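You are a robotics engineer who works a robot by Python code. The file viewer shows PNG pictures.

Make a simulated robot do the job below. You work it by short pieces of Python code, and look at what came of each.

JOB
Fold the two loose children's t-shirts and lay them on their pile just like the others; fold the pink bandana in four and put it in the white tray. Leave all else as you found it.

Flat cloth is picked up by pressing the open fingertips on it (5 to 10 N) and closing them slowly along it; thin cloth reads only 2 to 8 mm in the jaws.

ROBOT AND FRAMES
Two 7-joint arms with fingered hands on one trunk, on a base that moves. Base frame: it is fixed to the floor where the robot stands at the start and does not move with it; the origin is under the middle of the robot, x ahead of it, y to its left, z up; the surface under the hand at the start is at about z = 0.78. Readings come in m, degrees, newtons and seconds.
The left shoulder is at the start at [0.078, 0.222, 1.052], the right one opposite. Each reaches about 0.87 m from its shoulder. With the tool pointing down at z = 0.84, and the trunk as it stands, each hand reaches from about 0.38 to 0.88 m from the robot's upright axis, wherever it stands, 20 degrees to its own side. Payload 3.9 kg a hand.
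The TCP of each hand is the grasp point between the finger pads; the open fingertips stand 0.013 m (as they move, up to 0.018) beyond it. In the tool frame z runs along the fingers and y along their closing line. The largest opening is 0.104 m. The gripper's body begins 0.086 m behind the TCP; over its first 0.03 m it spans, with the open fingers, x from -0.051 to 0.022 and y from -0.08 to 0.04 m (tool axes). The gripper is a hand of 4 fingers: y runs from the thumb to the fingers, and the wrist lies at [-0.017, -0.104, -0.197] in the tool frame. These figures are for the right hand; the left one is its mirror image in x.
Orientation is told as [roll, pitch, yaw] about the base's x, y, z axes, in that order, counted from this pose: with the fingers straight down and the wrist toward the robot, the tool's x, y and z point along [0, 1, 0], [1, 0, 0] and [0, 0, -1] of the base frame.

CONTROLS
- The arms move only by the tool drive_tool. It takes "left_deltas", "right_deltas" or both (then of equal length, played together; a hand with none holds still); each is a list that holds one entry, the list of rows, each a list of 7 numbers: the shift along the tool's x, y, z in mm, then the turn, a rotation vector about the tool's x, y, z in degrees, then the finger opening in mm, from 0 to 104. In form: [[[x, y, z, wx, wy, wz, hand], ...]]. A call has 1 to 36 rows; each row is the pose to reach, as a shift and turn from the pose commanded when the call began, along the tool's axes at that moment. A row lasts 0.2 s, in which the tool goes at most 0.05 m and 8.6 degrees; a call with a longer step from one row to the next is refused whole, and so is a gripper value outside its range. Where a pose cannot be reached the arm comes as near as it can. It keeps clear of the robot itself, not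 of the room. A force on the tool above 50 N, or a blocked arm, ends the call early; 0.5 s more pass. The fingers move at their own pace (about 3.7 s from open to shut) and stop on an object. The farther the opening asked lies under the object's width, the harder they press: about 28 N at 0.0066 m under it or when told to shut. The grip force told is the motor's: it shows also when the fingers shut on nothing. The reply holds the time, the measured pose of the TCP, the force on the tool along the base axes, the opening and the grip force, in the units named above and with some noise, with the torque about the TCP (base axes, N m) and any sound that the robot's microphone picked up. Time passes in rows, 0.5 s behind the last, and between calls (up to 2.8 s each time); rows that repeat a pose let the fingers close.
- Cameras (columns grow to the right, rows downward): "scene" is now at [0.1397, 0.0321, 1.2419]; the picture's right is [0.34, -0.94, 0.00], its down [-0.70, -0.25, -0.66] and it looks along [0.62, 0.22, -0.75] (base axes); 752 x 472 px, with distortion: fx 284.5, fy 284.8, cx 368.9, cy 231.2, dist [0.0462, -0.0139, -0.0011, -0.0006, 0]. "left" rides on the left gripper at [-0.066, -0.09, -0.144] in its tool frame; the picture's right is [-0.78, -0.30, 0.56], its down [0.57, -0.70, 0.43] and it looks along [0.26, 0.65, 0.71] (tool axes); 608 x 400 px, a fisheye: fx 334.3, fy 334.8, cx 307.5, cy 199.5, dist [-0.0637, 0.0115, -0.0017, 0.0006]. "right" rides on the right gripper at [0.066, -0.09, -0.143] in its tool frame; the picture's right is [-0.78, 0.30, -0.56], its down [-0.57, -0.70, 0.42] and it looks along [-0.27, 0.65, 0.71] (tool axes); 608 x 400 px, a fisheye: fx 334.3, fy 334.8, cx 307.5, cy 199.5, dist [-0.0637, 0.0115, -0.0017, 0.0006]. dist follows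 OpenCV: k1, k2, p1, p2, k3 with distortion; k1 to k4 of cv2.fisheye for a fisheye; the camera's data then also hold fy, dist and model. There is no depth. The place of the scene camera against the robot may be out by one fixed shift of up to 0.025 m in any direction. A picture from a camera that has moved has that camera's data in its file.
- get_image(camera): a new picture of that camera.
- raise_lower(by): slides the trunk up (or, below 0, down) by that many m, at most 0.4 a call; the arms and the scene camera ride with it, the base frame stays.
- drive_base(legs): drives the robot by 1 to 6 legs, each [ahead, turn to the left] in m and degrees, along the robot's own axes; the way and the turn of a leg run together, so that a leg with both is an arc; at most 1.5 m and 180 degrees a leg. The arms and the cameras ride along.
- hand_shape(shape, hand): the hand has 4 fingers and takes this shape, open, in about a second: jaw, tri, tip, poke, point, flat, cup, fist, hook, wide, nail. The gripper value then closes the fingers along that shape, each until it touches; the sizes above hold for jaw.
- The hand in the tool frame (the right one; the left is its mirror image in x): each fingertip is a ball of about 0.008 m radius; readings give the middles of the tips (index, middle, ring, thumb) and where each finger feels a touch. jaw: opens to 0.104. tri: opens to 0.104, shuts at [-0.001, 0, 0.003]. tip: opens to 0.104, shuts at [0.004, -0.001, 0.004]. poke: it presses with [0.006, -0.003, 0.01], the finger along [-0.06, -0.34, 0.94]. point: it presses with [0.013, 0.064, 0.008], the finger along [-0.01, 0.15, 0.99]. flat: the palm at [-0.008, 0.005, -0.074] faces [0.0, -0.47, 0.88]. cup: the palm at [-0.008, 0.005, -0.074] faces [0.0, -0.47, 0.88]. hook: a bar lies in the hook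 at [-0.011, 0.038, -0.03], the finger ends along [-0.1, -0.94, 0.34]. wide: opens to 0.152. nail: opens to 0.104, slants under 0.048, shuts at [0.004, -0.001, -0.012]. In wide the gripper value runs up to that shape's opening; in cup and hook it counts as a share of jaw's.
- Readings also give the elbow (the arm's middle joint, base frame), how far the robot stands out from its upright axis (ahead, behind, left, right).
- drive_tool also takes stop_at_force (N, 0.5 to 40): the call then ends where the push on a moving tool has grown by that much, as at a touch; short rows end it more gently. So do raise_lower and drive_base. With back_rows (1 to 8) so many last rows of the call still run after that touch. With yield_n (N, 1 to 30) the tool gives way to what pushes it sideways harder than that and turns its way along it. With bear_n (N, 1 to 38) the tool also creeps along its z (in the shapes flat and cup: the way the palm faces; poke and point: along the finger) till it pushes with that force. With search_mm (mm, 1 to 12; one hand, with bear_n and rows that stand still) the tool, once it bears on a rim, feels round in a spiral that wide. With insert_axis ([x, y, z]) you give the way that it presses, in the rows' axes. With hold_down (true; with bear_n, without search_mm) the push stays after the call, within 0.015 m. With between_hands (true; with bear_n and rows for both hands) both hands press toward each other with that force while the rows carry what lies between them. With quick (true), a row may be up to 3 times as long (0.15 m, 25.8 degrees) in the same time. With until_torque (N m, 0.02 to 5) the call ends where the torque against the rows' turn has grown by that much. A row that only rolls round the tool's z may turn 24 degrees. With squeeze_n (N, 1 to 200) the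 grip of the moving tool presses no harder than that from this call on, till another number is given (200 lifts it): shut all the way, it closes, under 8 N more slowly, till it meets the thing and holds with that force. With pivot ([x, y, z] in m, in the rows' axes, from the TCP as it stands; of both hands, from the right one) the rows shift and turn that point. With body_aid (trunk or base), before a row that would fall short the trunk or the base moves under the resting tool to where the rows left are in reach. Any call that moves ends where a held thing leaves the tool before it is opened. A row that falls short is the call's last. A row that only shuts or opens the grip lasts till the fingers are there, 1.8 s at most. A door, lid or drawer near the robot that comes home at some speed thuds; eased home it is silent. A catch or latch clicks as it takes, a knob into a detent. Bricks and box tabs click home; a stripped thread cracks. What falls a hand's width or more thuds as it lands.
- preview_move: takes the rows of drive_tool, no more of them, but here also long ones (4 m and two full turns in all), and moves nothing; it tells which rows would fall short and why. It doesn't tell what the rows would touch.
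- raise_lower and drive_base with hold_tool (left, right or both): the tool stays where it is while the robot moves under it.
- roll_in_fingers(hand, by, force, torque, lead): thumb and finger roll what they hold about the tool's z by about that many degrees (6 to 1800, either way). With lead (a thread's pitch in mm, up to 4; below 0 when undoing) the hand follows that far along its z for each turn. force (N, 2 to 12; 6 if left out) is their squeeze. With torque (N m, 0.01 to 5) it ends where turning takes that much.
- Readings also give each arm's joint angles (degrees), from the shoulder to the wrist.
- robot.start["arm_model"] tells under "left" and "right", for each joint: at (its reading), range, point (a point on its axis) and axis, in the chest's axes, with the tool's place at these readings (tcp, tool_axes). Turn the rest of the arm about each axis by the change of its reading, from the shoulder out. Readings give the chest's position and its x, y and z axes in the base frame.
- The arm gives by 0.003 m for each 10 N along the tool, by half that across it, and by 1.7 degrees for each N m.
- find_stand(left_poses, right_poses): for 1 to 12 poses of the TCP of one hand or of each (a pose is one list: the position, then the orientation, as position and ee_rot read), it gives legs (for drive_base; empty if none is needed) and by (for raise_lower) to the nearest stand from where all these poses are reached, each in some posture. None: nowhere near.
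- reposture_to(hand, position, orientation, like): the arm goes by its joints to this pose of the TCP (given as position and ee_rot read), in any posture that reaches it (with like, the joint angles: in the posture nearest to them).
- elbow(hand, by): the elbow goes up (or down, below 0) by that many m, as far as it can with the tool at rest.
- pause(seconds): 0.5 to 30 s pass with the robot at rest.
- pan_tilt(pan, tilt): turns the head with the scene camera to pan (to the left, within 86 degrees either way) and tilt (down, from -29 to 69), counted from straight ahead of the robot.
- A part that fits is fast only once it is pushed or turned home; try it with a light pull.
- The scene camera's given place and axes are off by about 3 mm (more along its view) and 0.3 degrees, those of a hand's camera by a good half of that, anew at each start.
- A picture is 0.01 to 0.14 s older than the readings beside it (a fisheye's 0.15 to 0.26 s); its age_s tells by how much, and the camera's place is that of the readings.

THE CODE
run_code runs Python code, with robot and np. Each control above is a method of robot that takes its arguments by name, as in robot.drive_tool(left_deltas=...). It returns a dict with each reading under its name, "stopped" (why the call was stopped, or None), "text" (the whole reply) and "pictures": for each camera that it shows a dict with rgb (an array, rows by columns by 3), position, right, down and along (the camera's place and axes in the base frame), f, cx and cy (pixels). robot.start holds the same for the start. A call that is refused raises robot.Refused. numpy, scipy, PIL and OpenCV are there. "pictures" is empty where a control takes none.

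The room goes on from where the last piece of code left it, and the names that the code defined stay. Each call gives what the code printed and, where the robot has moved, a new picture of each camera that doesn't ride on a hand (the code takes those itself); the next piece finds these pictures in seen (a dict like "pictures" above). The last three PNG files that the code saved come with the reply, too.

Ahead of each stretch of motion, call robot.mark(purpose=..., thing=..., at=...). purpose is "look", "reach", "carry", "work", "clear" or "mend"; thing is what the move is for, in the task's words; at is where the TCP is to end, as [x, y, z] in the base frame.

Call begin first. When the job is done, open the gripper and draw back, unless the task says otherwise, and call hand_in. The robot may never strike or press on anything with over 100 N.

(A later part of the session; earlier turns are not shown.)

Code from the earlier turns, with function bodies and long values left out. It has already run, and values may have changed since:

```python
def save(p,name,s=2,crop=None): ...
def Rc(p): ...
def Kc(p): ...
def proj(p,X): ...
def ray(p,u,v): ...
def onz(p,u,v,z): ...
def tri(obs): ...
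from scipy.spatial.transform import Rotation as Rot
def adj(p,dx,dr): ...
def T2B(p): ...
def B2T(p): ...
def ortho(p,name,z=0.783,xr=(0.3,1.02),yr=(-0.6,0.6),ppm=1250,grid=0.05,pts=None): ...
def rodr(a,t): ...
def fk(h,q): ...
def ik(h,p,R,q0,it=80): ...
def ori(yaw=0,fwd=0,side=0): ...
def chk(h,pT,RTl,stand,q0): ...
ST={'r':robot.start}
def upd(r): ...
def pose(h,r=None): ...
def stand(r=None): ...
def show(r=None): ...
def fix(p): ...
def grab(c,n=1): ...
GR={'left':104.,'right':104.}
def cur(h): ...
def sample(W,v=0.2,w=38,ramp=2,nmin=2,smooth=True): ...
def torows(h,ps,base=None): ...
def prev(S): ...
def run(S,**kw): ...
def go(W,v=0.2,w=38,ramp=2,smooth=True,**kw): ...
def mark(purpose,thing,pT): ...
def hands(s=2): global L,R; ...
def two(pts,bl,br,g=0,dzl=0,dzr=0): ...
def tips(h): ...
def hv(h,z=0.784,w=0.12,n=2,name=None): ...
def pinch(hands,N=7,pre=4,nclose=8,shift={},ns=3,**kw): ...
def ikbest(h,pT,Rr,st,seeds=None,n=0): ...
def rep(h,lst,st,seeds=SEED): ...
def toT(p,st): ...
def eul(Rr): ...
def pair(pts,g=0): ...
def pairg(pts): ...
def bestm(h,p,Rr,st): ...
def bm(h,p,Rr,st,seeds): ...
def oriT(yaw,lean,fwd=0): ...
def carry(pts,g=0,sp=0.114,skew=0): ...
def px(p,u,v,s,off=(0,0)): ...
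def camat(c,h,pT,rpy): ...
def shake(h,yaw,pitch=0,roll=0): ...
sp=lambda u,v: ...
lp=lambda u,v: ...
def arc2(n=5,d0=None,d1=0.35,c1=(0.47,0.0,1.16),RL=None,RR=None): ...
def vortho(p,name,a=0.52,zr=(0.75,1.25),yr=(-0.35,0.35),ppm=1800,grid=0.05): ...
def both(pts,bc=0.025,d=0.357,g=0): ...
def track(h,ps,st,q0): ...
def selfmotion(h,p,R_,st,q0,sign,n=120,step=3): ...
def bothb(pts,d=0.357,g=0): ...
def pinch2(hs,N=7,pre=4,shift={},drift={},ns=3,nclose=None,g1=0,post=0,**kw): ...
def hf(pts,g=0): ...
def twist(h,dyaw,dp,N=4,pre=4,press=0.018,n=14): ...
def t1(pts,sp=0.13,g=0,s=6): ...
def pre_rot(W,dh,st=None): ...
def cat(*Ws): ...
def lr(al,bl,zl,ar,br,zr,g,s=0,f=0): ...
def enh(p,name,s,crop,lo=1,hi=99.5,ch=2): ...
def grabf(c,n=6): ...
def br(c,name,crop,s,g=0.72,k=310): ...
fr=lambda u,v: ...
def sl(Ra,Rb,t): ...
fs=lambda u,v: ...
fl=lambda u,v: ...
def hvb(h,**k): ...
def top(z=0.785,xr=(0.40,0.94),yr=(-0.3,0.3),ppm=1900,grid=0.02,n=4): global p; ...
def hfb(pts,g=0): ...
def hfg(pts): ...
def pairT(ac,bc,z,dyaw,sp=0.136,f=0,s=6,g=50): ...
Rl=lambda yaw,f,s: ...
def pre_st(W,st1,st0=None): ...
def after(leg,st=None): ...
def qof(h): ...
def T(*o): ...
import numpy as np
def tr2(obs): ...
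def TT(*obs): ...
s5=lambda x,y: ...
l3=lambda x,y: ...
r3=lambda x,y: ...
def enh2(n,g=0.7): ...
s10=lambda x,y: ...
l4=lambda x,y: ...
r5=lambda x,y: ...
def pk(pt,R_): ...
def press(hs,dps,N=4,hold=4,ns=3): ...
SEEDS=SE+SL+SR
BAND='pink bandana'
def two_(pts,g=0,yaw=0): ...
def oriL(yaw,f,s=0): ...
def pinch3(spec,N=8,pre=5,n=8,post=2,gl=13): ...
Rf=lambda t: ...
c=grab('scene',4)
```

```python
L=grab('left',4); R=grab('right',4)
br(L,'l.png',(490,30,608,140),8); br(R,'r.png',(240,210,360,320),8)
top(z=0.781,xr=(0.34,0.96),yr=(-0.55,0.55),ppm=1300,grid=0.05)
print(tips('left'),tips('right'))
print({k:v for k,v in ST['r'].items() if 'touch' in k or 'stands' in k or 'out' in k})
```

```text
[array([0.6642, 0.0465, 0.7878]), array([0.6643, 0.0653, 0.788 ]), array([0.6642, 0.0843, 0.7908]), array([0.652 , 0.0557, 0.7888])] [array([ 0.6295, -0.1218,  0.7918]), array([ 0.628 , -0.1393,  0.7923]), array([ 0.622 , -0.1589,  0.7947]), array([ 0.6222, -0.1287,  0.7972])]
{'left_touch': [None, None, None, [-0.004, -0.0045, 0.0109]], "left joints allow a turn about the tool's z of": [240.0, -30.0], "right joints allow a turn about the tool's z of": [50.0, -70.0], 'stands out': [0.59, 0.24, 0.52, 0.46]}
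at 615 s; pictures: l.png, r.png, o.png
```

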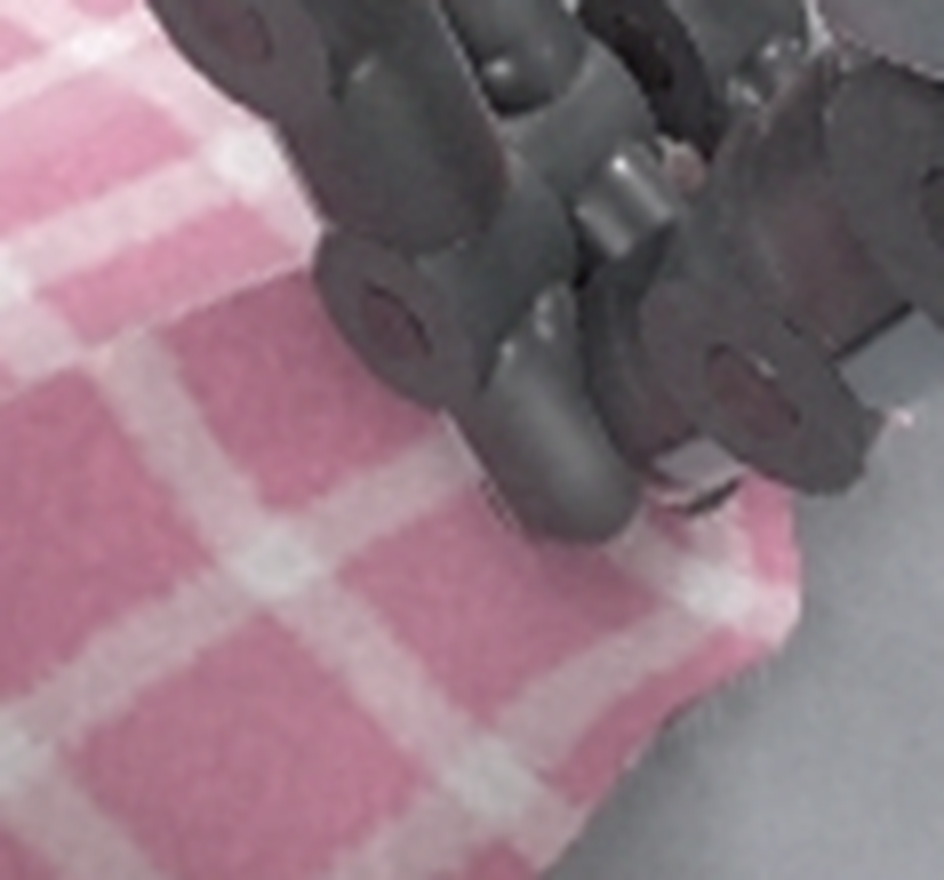

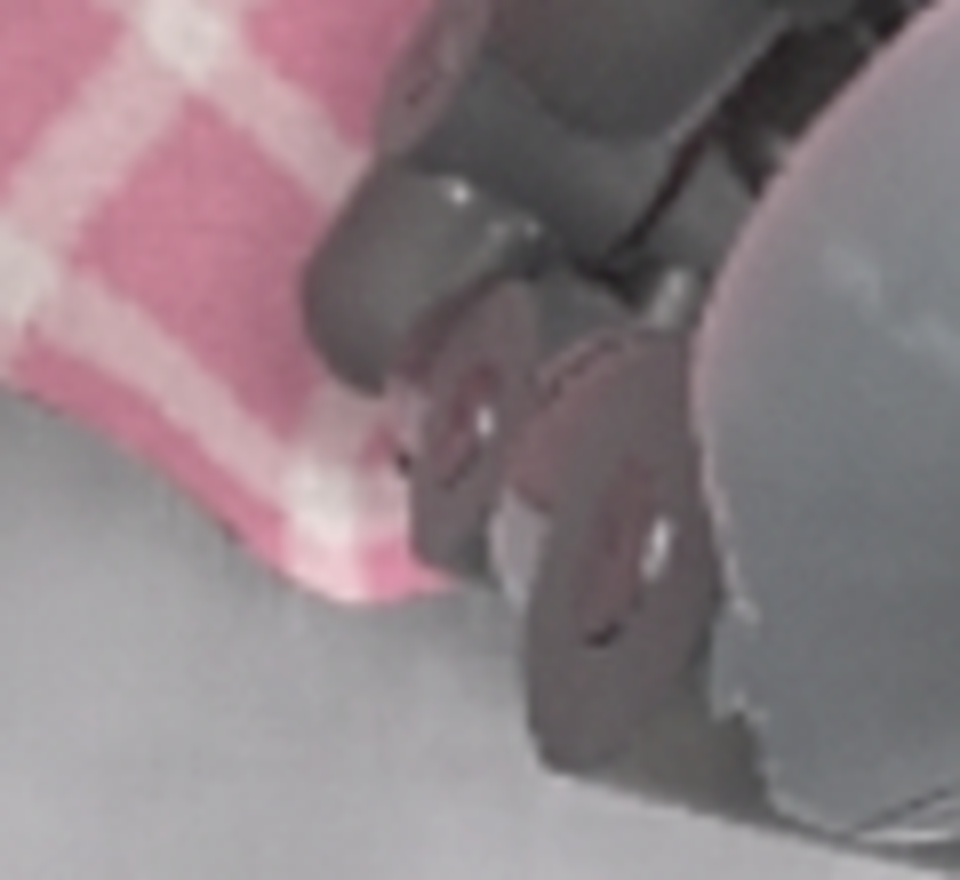

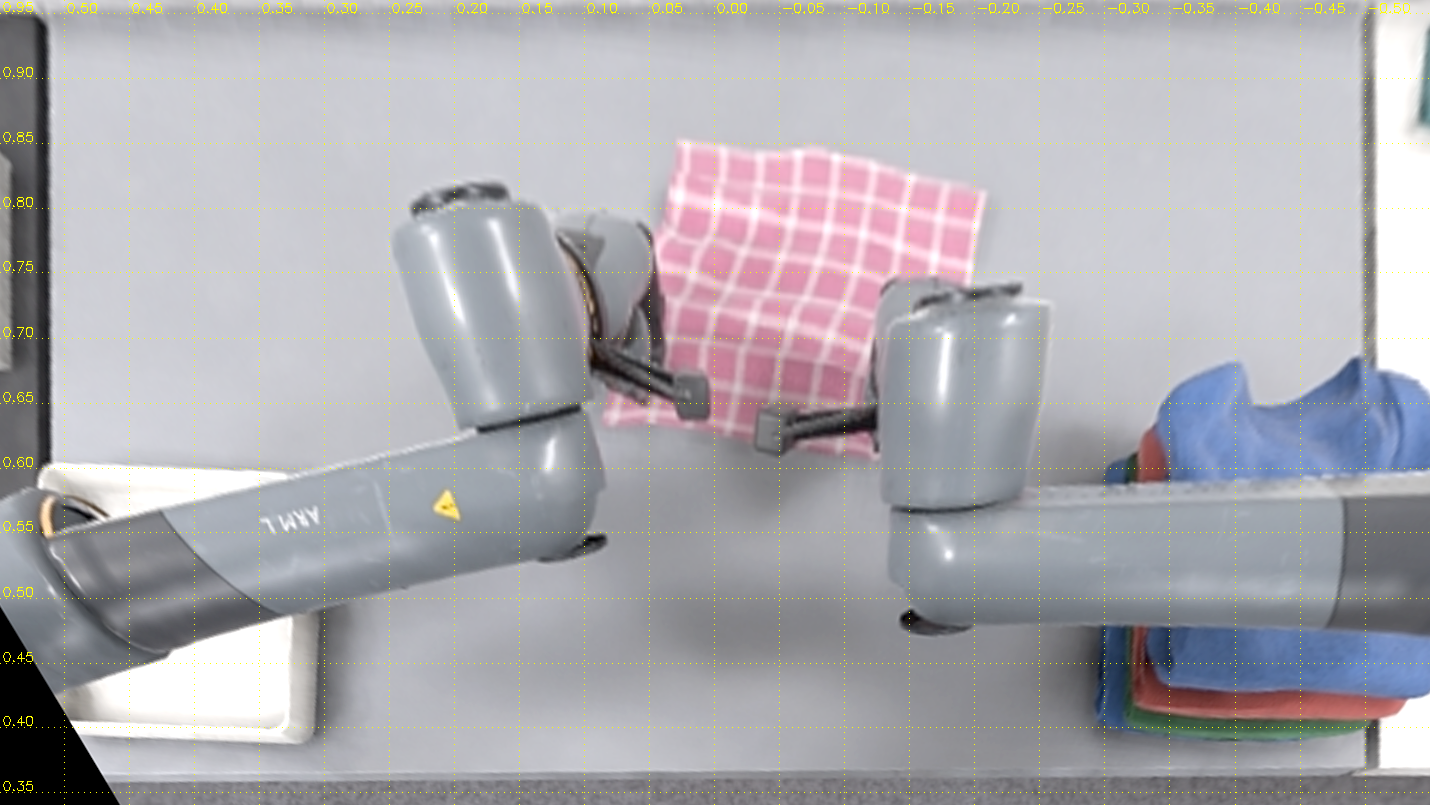

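```python
pl,Rl=pose('left'); pr,Rr=pose('right')
W={'left':[(pl+[0,0,0.002],Rl,12),(pl+[0.002,0,0.006],oriL(-7.5,6),24),((0.675,0.052,0.812),oriL(-7.5,3),45),((0.726,0.042,0.808),oriL(-7.5,1),70)],
   'right':[(pr+[0.002,0,0.002],Rr,14),(pr+[0.005,0,0.006],oriL(-7.5,6),26),((0.645,-0.131,0.817),oriL(-7.5,3),46),((0.703,-0.141,0.813),oriL(-7.5,1),70)]}
S=sample(W,v=0.12); r=prev(S)
if 'every row' in r['text']:
    mark('reach',BAND,(0.726,0.042,0.795)); r=run(S); show()
    hands(); top(z=0.781,xr=(0.5,0.94),yr=(-0.3,0.25),ppm=2200)
```

```text
14 rows; every row is in reach
left fingertips at the last pose, as now bent (base frame): [[0.691, 0.256, 0.8], [0.685, 0.275, 0.8], [0.679, 0.293, 0.804], [0.677, 0.262, 0.803]]
right fingertips at the last pose, as now bent (base frame): [[0.721, 0.09, 0.808], [0.725, 0.072, 0.808], [0.725, 0.052, 0.811], [0.717, 0.081, 0.814]]
t 619.3 stopped None stand [ 0.093 -0.014 -7.6    1.086]
  left [0.7261 0.0421 0.8036] rpy [-0.  -0.7 -7.4] F [ 0.6  0.1 -0.9] w 0.0688 gf 0.2 q [ 44.  52. -54. 109.  32. -73.  65.]
  right [ 0.704  -0.1413  0.8113] rpy [-0.1 -1.  -7.5] F [-0.7  0.2  0.3] w 0.0723 gf 0.1 q [ 72.  49. -83. 106.  40. -68.  86.]
   left joints allow a turn about the tool's z of [160.0, -30.0]
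   right joints allow a turn about the tool's z of [40.0, -140.0]
at 619 s; pictures: scene, l.png, r.png, o.png
```

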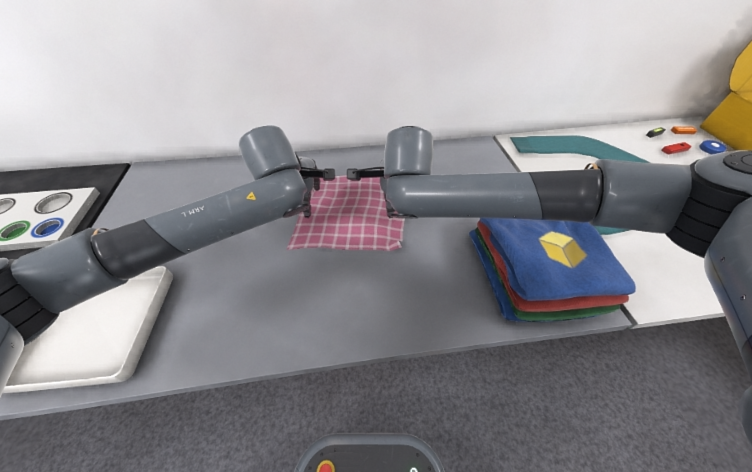

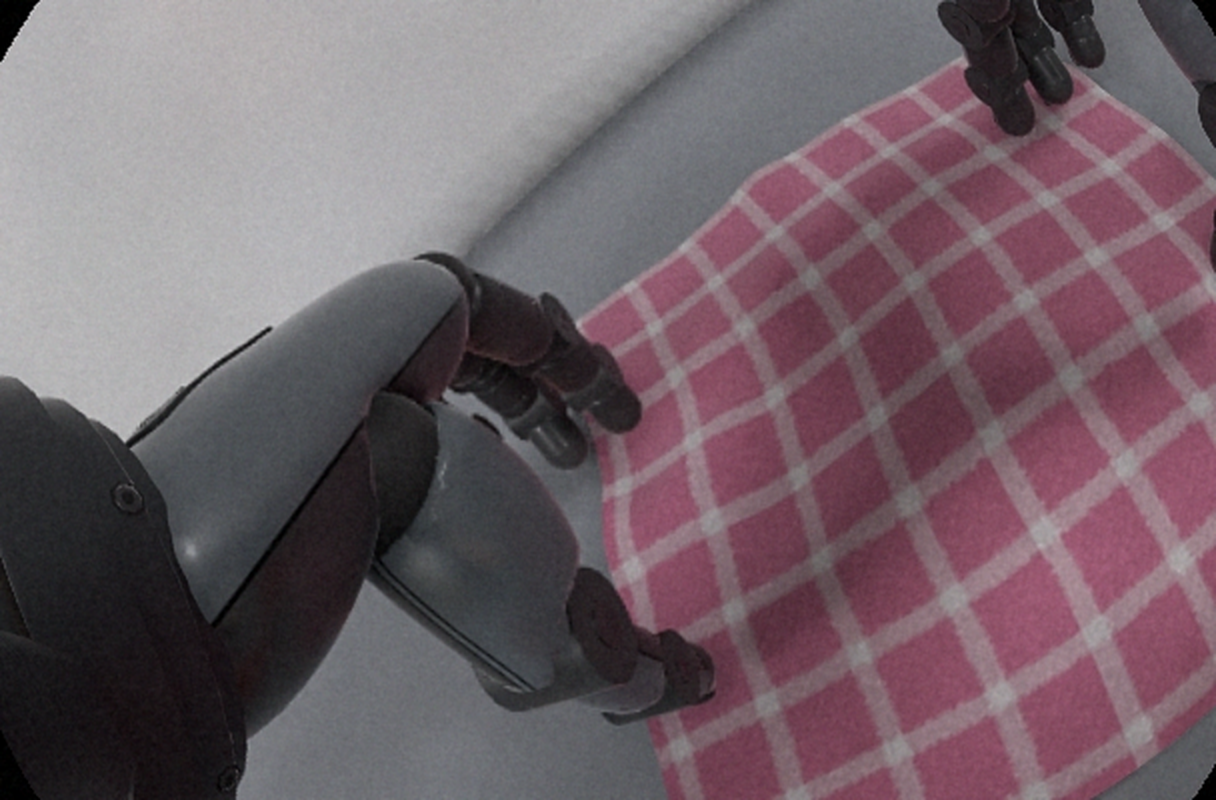

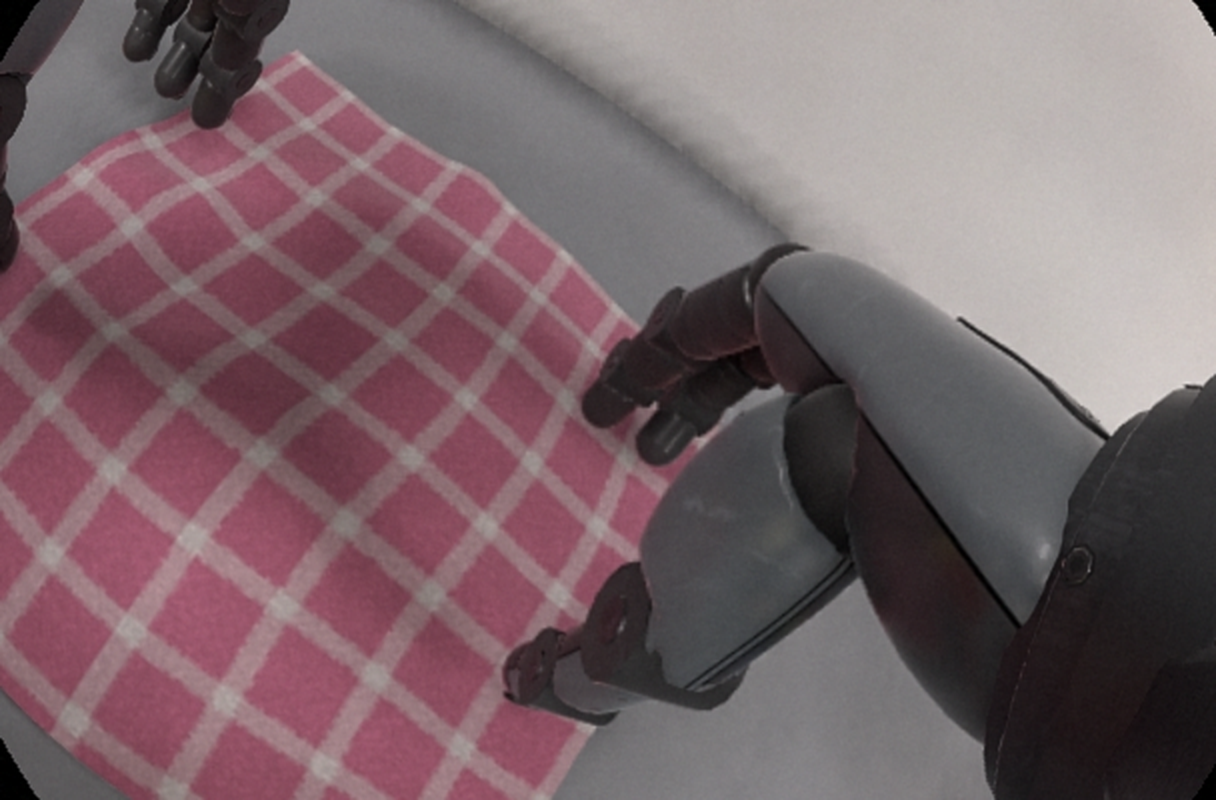

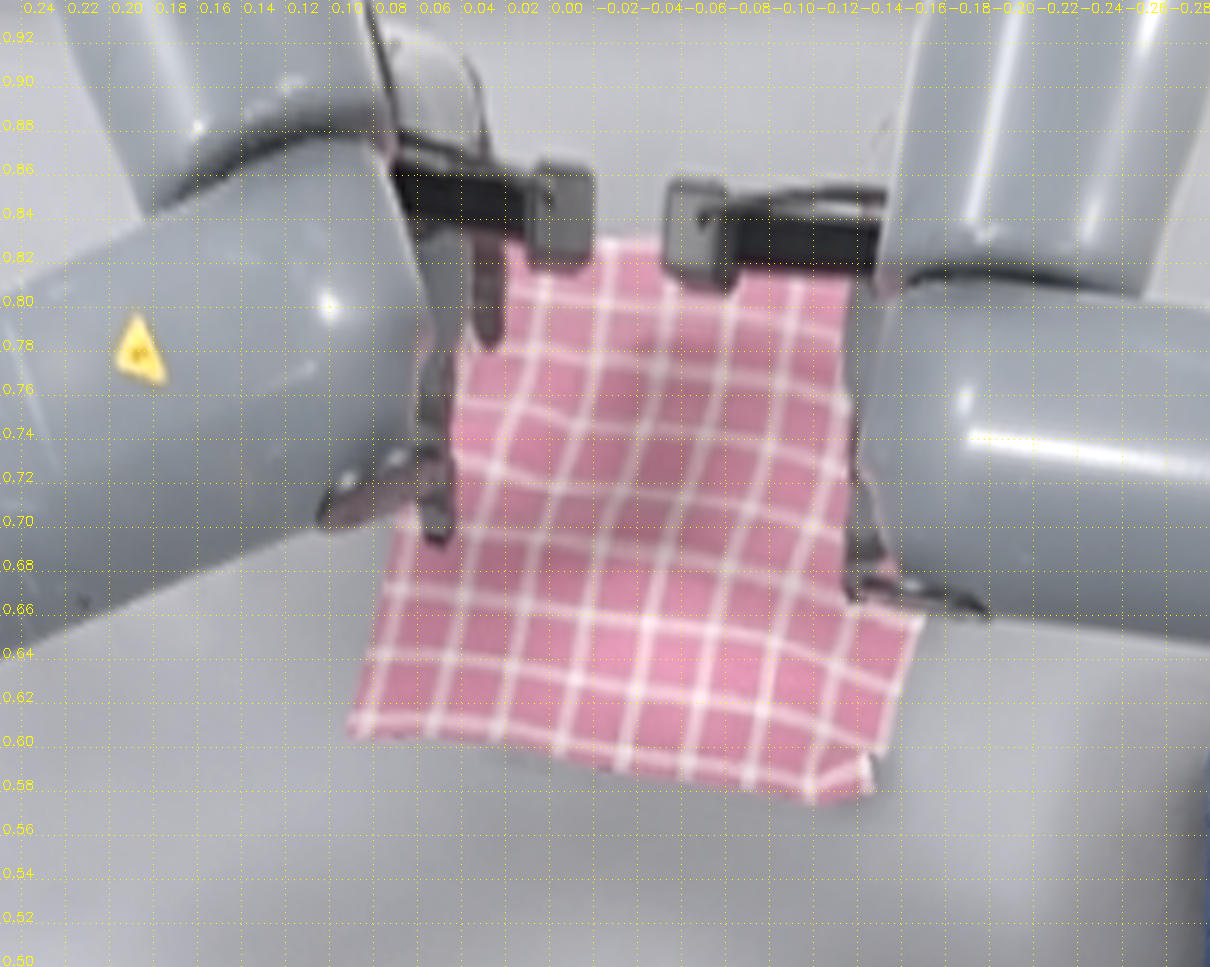

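```python
c=grab('scene',8); br(c,'s.png',(370,215,420,265),18)
L=grab('left',3); R=grab('right',3)
ortho(L,'lo.png',z=0.782,xr=(0.54,0.88),yr=(-0.24,0.14),ppm=2600,grid=0.02,pts=tips('left')+tips('right'))
ortho(R,'ro.png',z=0.787,xr=(0.54,0.88),yr=(-0.24,0.14),ppm=2600,grid=0.02,pts=tips('left')+tips('right'))
```

```text
at 619 s; pictures: s.png, lo.png, ro.png
```

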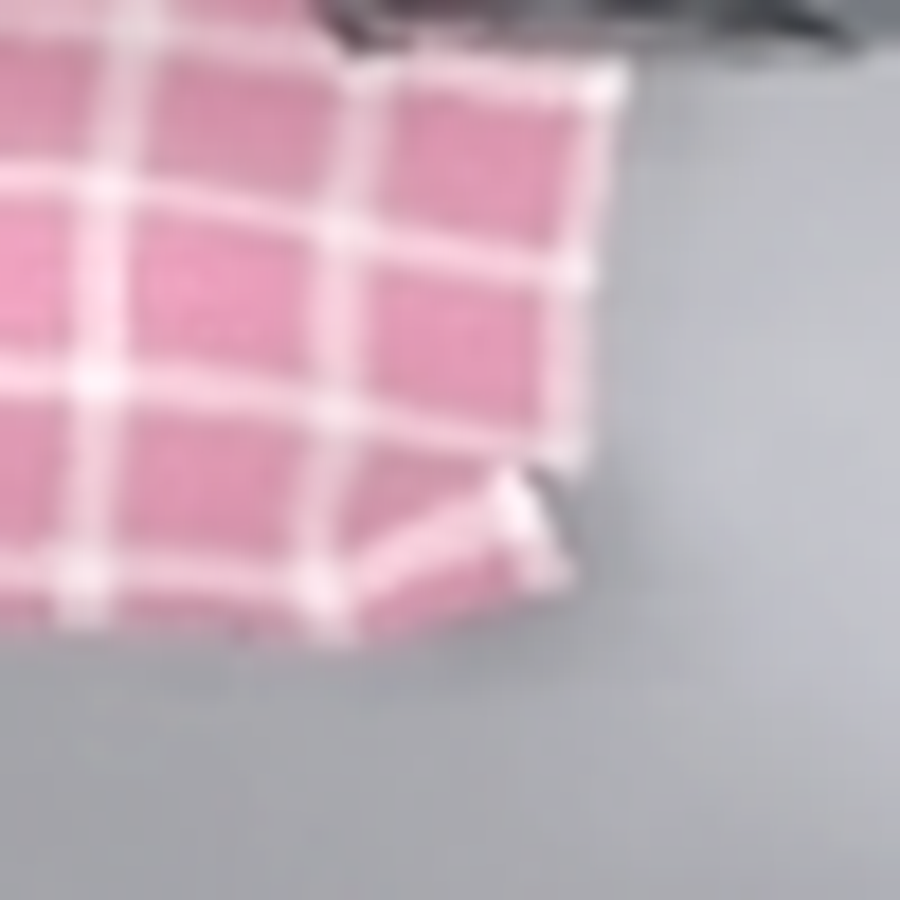

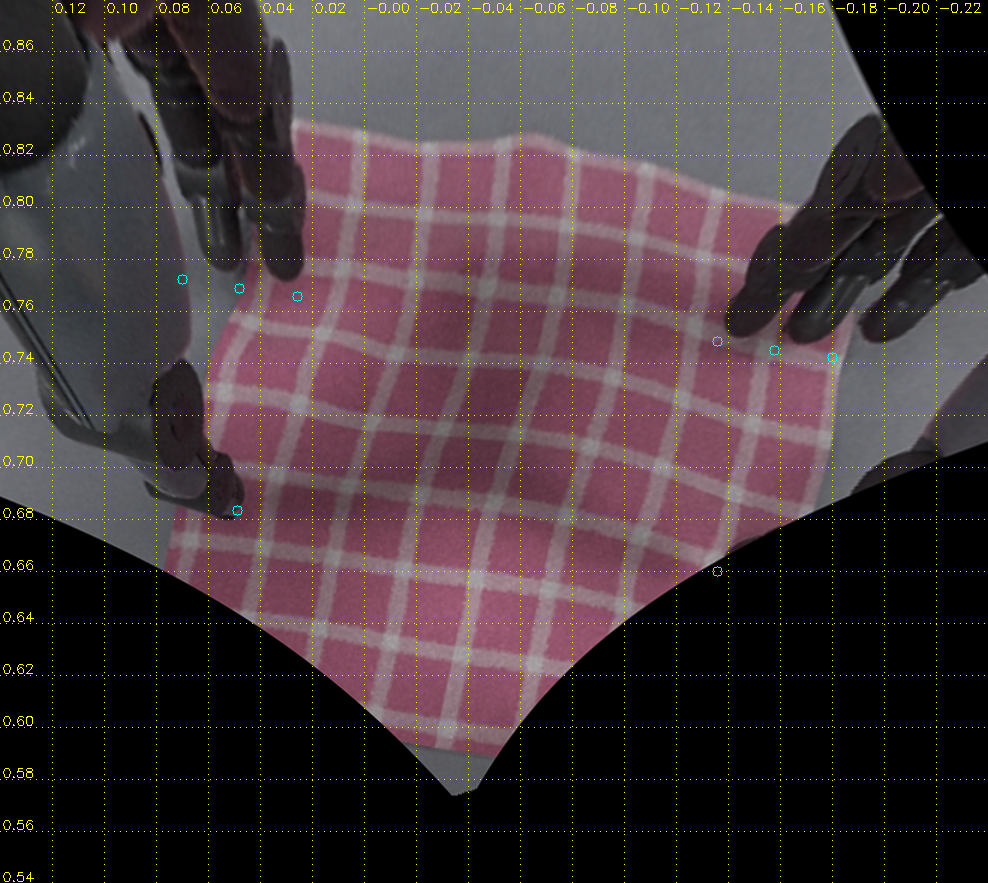

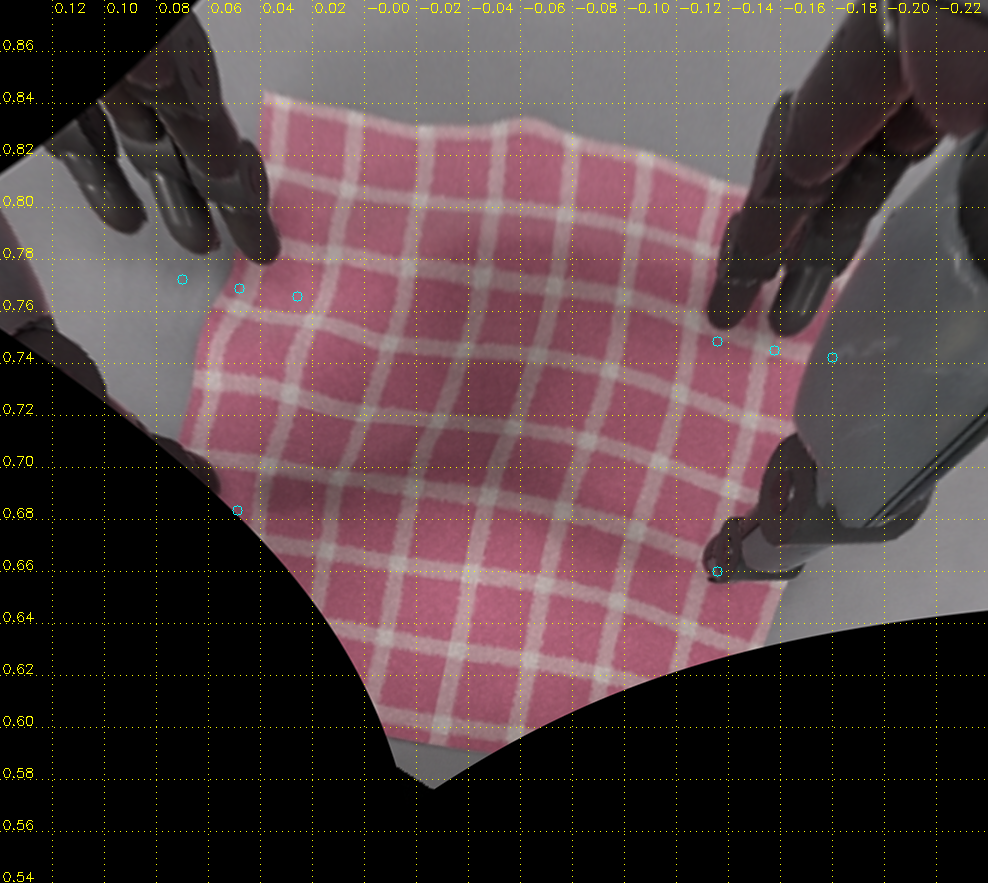

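```python
D={}
for h,tgt in {'left':(0.707,0.040,0.797),'right':(0.684,-0.135,0.803)}.items():
    p0,R_=pose(h); tgt=np.array(tgt); ps=[]
    for i,(t,tz) in enumerate([(0.4,0),(0.85,0.2),(1,0.7),(1,1)]+[(1,1)]*4):
        q=p0+(tgt-p0)*[t,t,tz]; ps.append((q,R_,GR[h]))
    D[h+'_deltas']=[torows(h,ps)]
mark('reach',BAND,(0.707,0.040,0.792))
r=upd(robot.drive_tool(**D,bear_n=3.5,hold_down=True)); show(); print(r['text'][-900:])
hands(1.5)
```

```text
t 621.0 stopped None stand [ 0.092 -0.014 -7.6    1.086]
  left [0.7073 0.04   0.7904] rpy [-0.  -0.7 -7.4] F [0.9 0.6 4.2] w 0.0691 gf 0.1 q [ 42.  52. -55. 112.  29. -73.  67.]
  right [ 0.6835 -0.1348  0.7963] rpy [-0.1 -1.  -7.6] F [0.5 0.2 4.1] w 0.0723 gf 0.1 q [ 70.  49. -84. 109.  37. -69.  89.]
   left_mean force [0.55, 0.74, 2.94]
   left_still pressing with 3.5
   left_touch [None, None, None, [-0.0029, -0.0506, 0.0116]]
   right_mean force [-0.24, 0.41, 1.82]
   right_still pressing with 3.5
   left joints allow a turn about the tool's z of [220.0, -30.0]
   right joints allow a turn about the tool's z of [40.0, -160.0]
0.692, 0.0806, 0.7963]
right_ee_rot: [-0.1, -1.0, 10.2]
right_contact_force: [0.4, 0.3, 4.1]
right_mean force: [-0.24, 0.41, 1.82]
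right_still pressing with: 3.5
right_torque: [-0.08, 0.19, -0.03]
right_grip_width: 0.0723
right_grip_force: 0.1
right_shape: jaw
right_fingertips: [[0.0111, 0.0436, 0.0042], [-0.011, 0.0431, 0.004], [-0.0336, 0.0432, 0.0017], [-0.0003, -0.0442, 0.0023]]
right_joint angles: [69.8, 48.8, -84.1, 108.7, 36.7, -68.9, 88.6]
right_elbow: [0.4879, -0.2849, 1.0519]
left joints allow a turn about the tool's z of: [220.0, -30.0]
right joints allow a turn about the tool's z of: [40.0, -160.0]
trunk travel left (down, up): [-0.539, 0.401]
robot x, y, heading: [0.0919, 0.016, 10.2]
stands out: [0.68, 0.24, 0.48, 0.43]
chest position: [0.0919, 0.0148, 1.0859]
chest axes: [[0.9839, 0.1785, 0.0007], [-0.1785, 0.9839, 0.0], [-0.0007, -0.0001, 1.0]]
head pan, tilt: [0.0, 50.0]
at 621 s; pictures: scene, l.png, r.png
```

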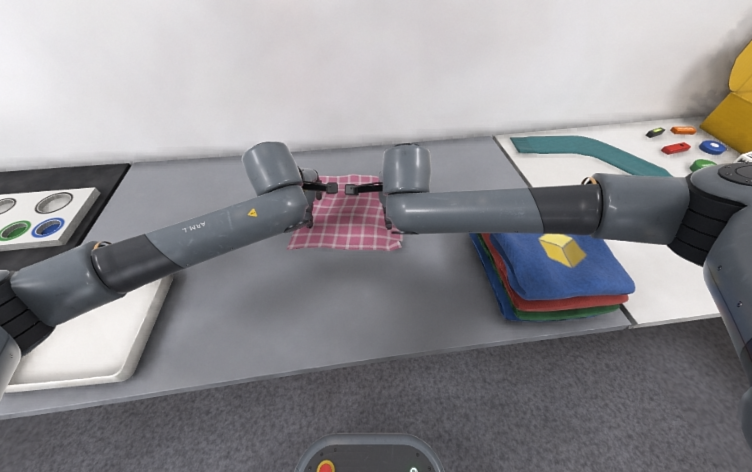

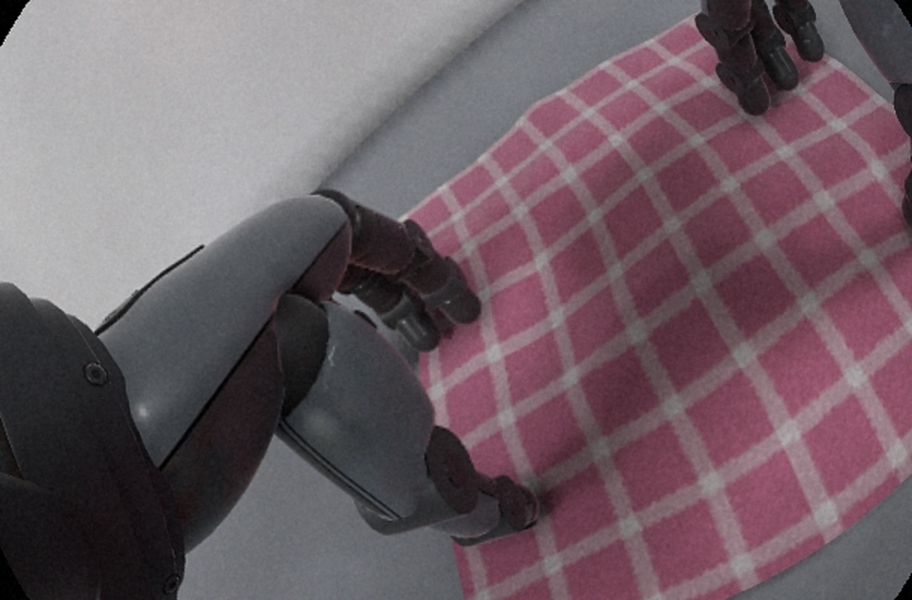

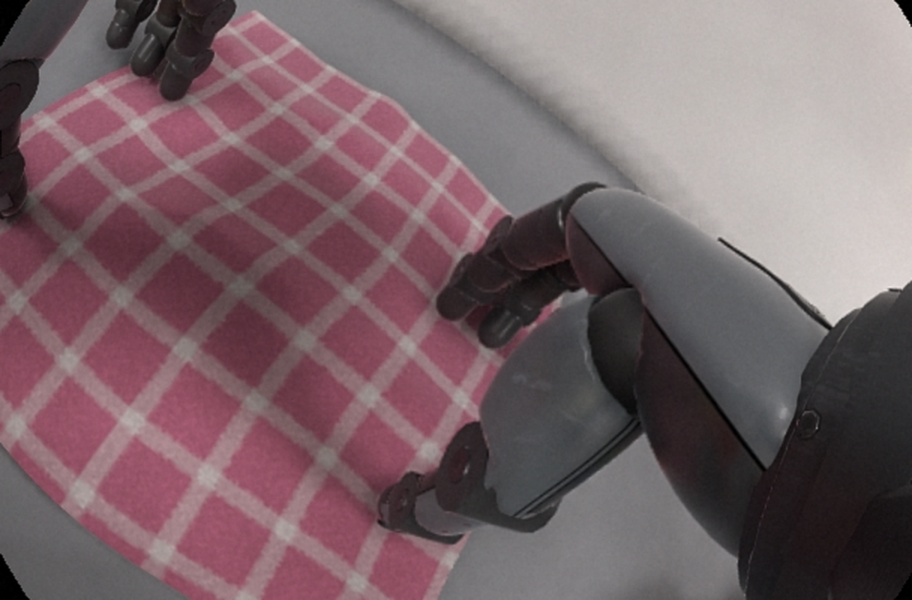

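```python
st0=stand(); st1=after([-0.245,10]); print(st1)
pl,_=pose('left'); Rz=Rot.from_euler('z',10,degrees=True).as_matrix()
pe=np.array([st1[0],st1[1],0])+Rz@(pl-[st0[0],st0[1],0]); print(pe)
mark('work',BAND,pe)
r=upd(robot.drive_base(legs=[[-0.245,10]])); show()
hands(1.5); top(z=0.781,xr=(0.28,0.70),yr=(-0.2,0.32),ppm=2300)
```

```text
(np.float64(-0.1524122826544087), np.float64(-0.002902052290397552), 2.3999999999999986, np.float64(1.0858999999999999))
[0.4441 0.1571 0.7904]
t 623.5 stopped None stand [-0.158 -0.003  2.5    1.086]
  left [0.4367 0.1564 0.7901] rpy [-0.  -1.   2.6] F [-0.6  0.3  4. ] w 0.0736 gf 0.0 q [ 41.  52. -55. 112.  28. -73.  67.]
  right [ 0.4442 -0.0196  0.796 ] rpy [-0.1 -0.9  2.4] F [-1.2  0.3  3.3] w 0.071 gf 0.0 q [ 70.  49. -84. 109.  37. -69.  89.]
at 624 s; pictures: scene, l.png, r.png, o.png
```

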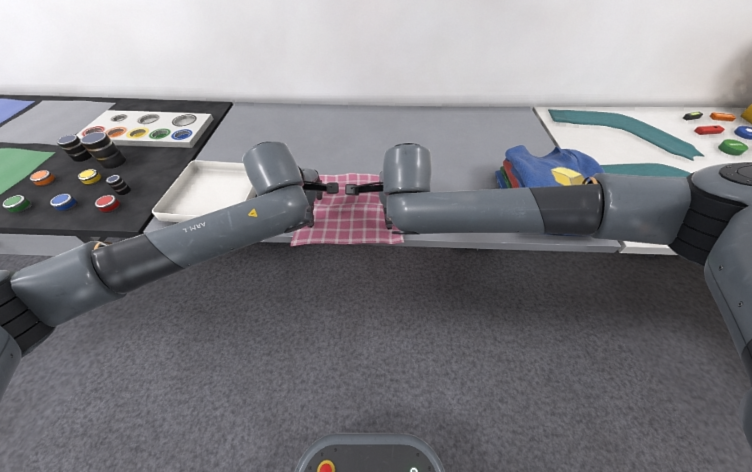

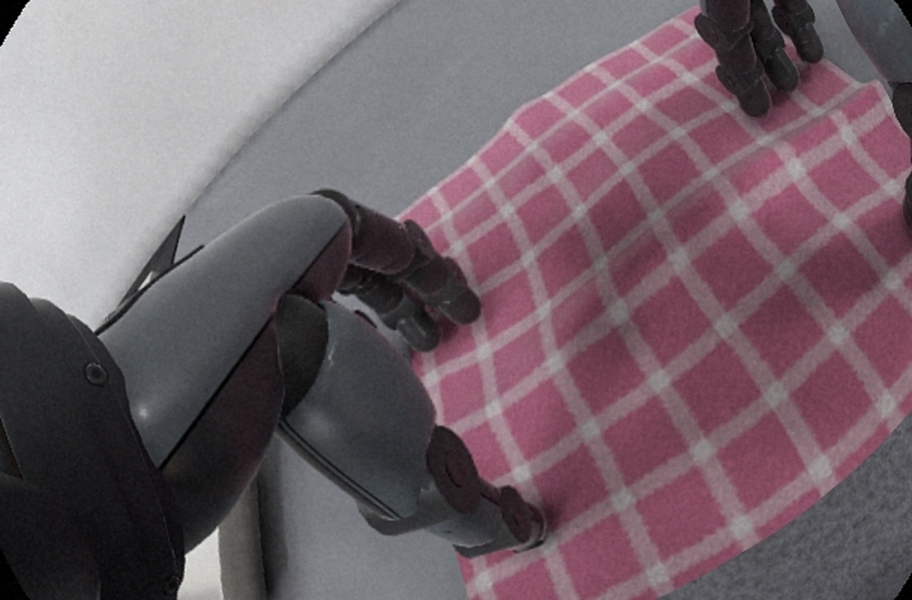

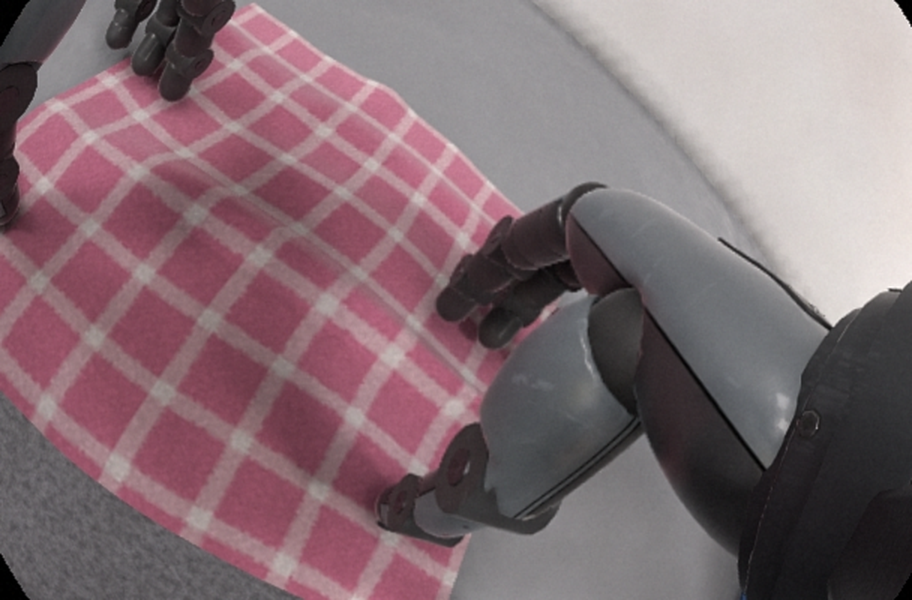

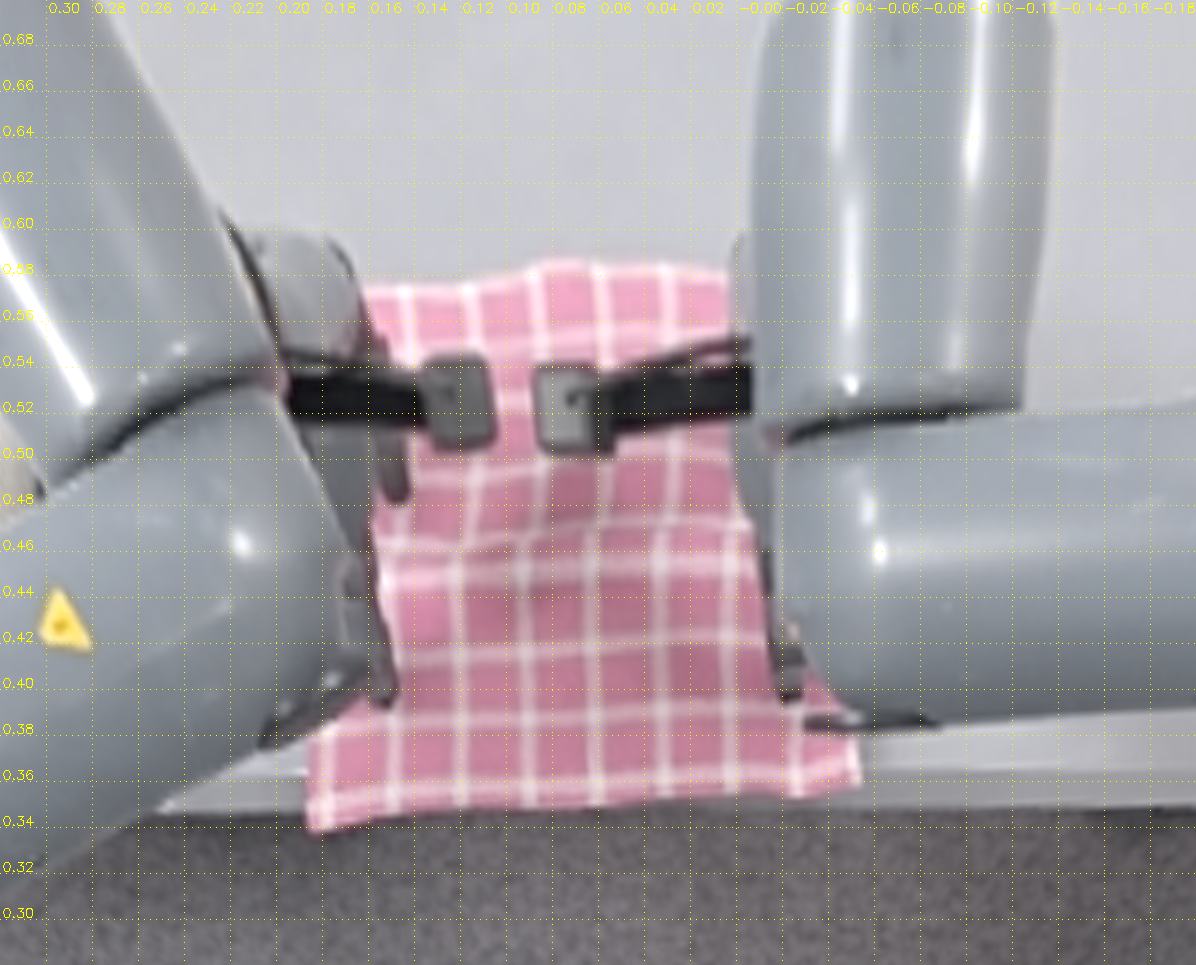

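```python
c=grab('scene',8); br(c,'s.png',(280,205,420,260),10)
L=grab('left',3); R=grab('right',3)
ortho(L,'lo.png',z=0.782,xr=(0.30,0.62),yr=(-0.10,0.26),ppm=2700,grid=0.02,pts=tips('left')+tips('right'))
ortho(R,'ro.png',z=0.787,xr=(0.30,0.62),yr=(-0.10,0.26),ppm=2700,grid=0.02,pts=tips('left')+tips('right'))
st=stand()
for db in (0,-0.04):
  for h,b in (('left',0.168+db),('right',-0.027+db)):
    q=qof(h)
    print(db,h,[ (bm(h,np.array([a,b,z]),oriL(0,f),st,[q]) ) for a,z,f in [(0.37,0.82,15),(0.325,0.79,35),(0.335,0.766,44),(0.373,0.766,44),(0.347,0.785,44),(0.45,0.89,12),(0.555,0.80,-18),(0.60,0.80,-5)]])
```

```text
0 left [(12, [27, 64, -54, 132, 7, -68, 77]), (14, [9, 64, -59, 130, -40, -60, 97]), (25, [6, 59, -59, 119, -58, -57, 108]), (30, [10, 56, -57, 114, -55, -53, 107]), (23, [8, 60, -58, 121, -54, -57, 105]), (23, [43, 59, -49, 121, 28, -72, 66]), (41, [67, 32, -57, 61, 59, -74, 37]), (53, [65, 31, -58, 60, 50, -62, 40])]
0 right [(16, [65, 55, -89, 128, 13, -83, 105]), (18, [56, 48, -102, 126, -23, -95, 115]), (19, [52, 44, -105, 116, -35, -96, 119]), (25, [53, 45, -102, 112, -32, -90, 120]), (20, [54, 46, -103, 118, -32, -95, 118]), (26, [74, 55, -81, 118, 32, -76, 93]), (48, [80, 28, -80, 60, 74, -67, 54]), (51, [79, 28, -82, 59, 61, -57, 60])]
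-0.04 left [(14, [32, 57, -58, 130, 5, -74, 78]), (16, [15, 57, -65, 128, -39, -67, 94]), (26, [12, 53, -65, 118, -56, -63, 105]), (31, [15, 51, -63, 113, -53, -59, 104]), (24, [14, 54, -64, 120, -53, -63, 102]), (25, [47, 53, -52, 119, 25, -77, 68]), (40, [68, 27, -58, 59, 58, -75, 39]), (50, [67, 27, -59, 58, 48, -63, 43])]
-0.04 right [(12, [62, 63, -89, 132, 11, -78, 104]), (15, [53, 57, -101, 129, -27, -90, 115]), (23, [49, 53, -104, 119, -39, -92, 121]), (29, [50, 52, -101, 115, -36, -86, 121]), (23, [51, 54, -102, 121, -37, -90, 119]), (22, [72, 62, -80, 122, 32, -72, 91]), (49, [79, 34, -80, 65, 74, -66, 53]), (57, [77, 34, -82, 64, 61, -56, 59])]
at 624 s; pictures: s.png, lo.png, ro.png
```

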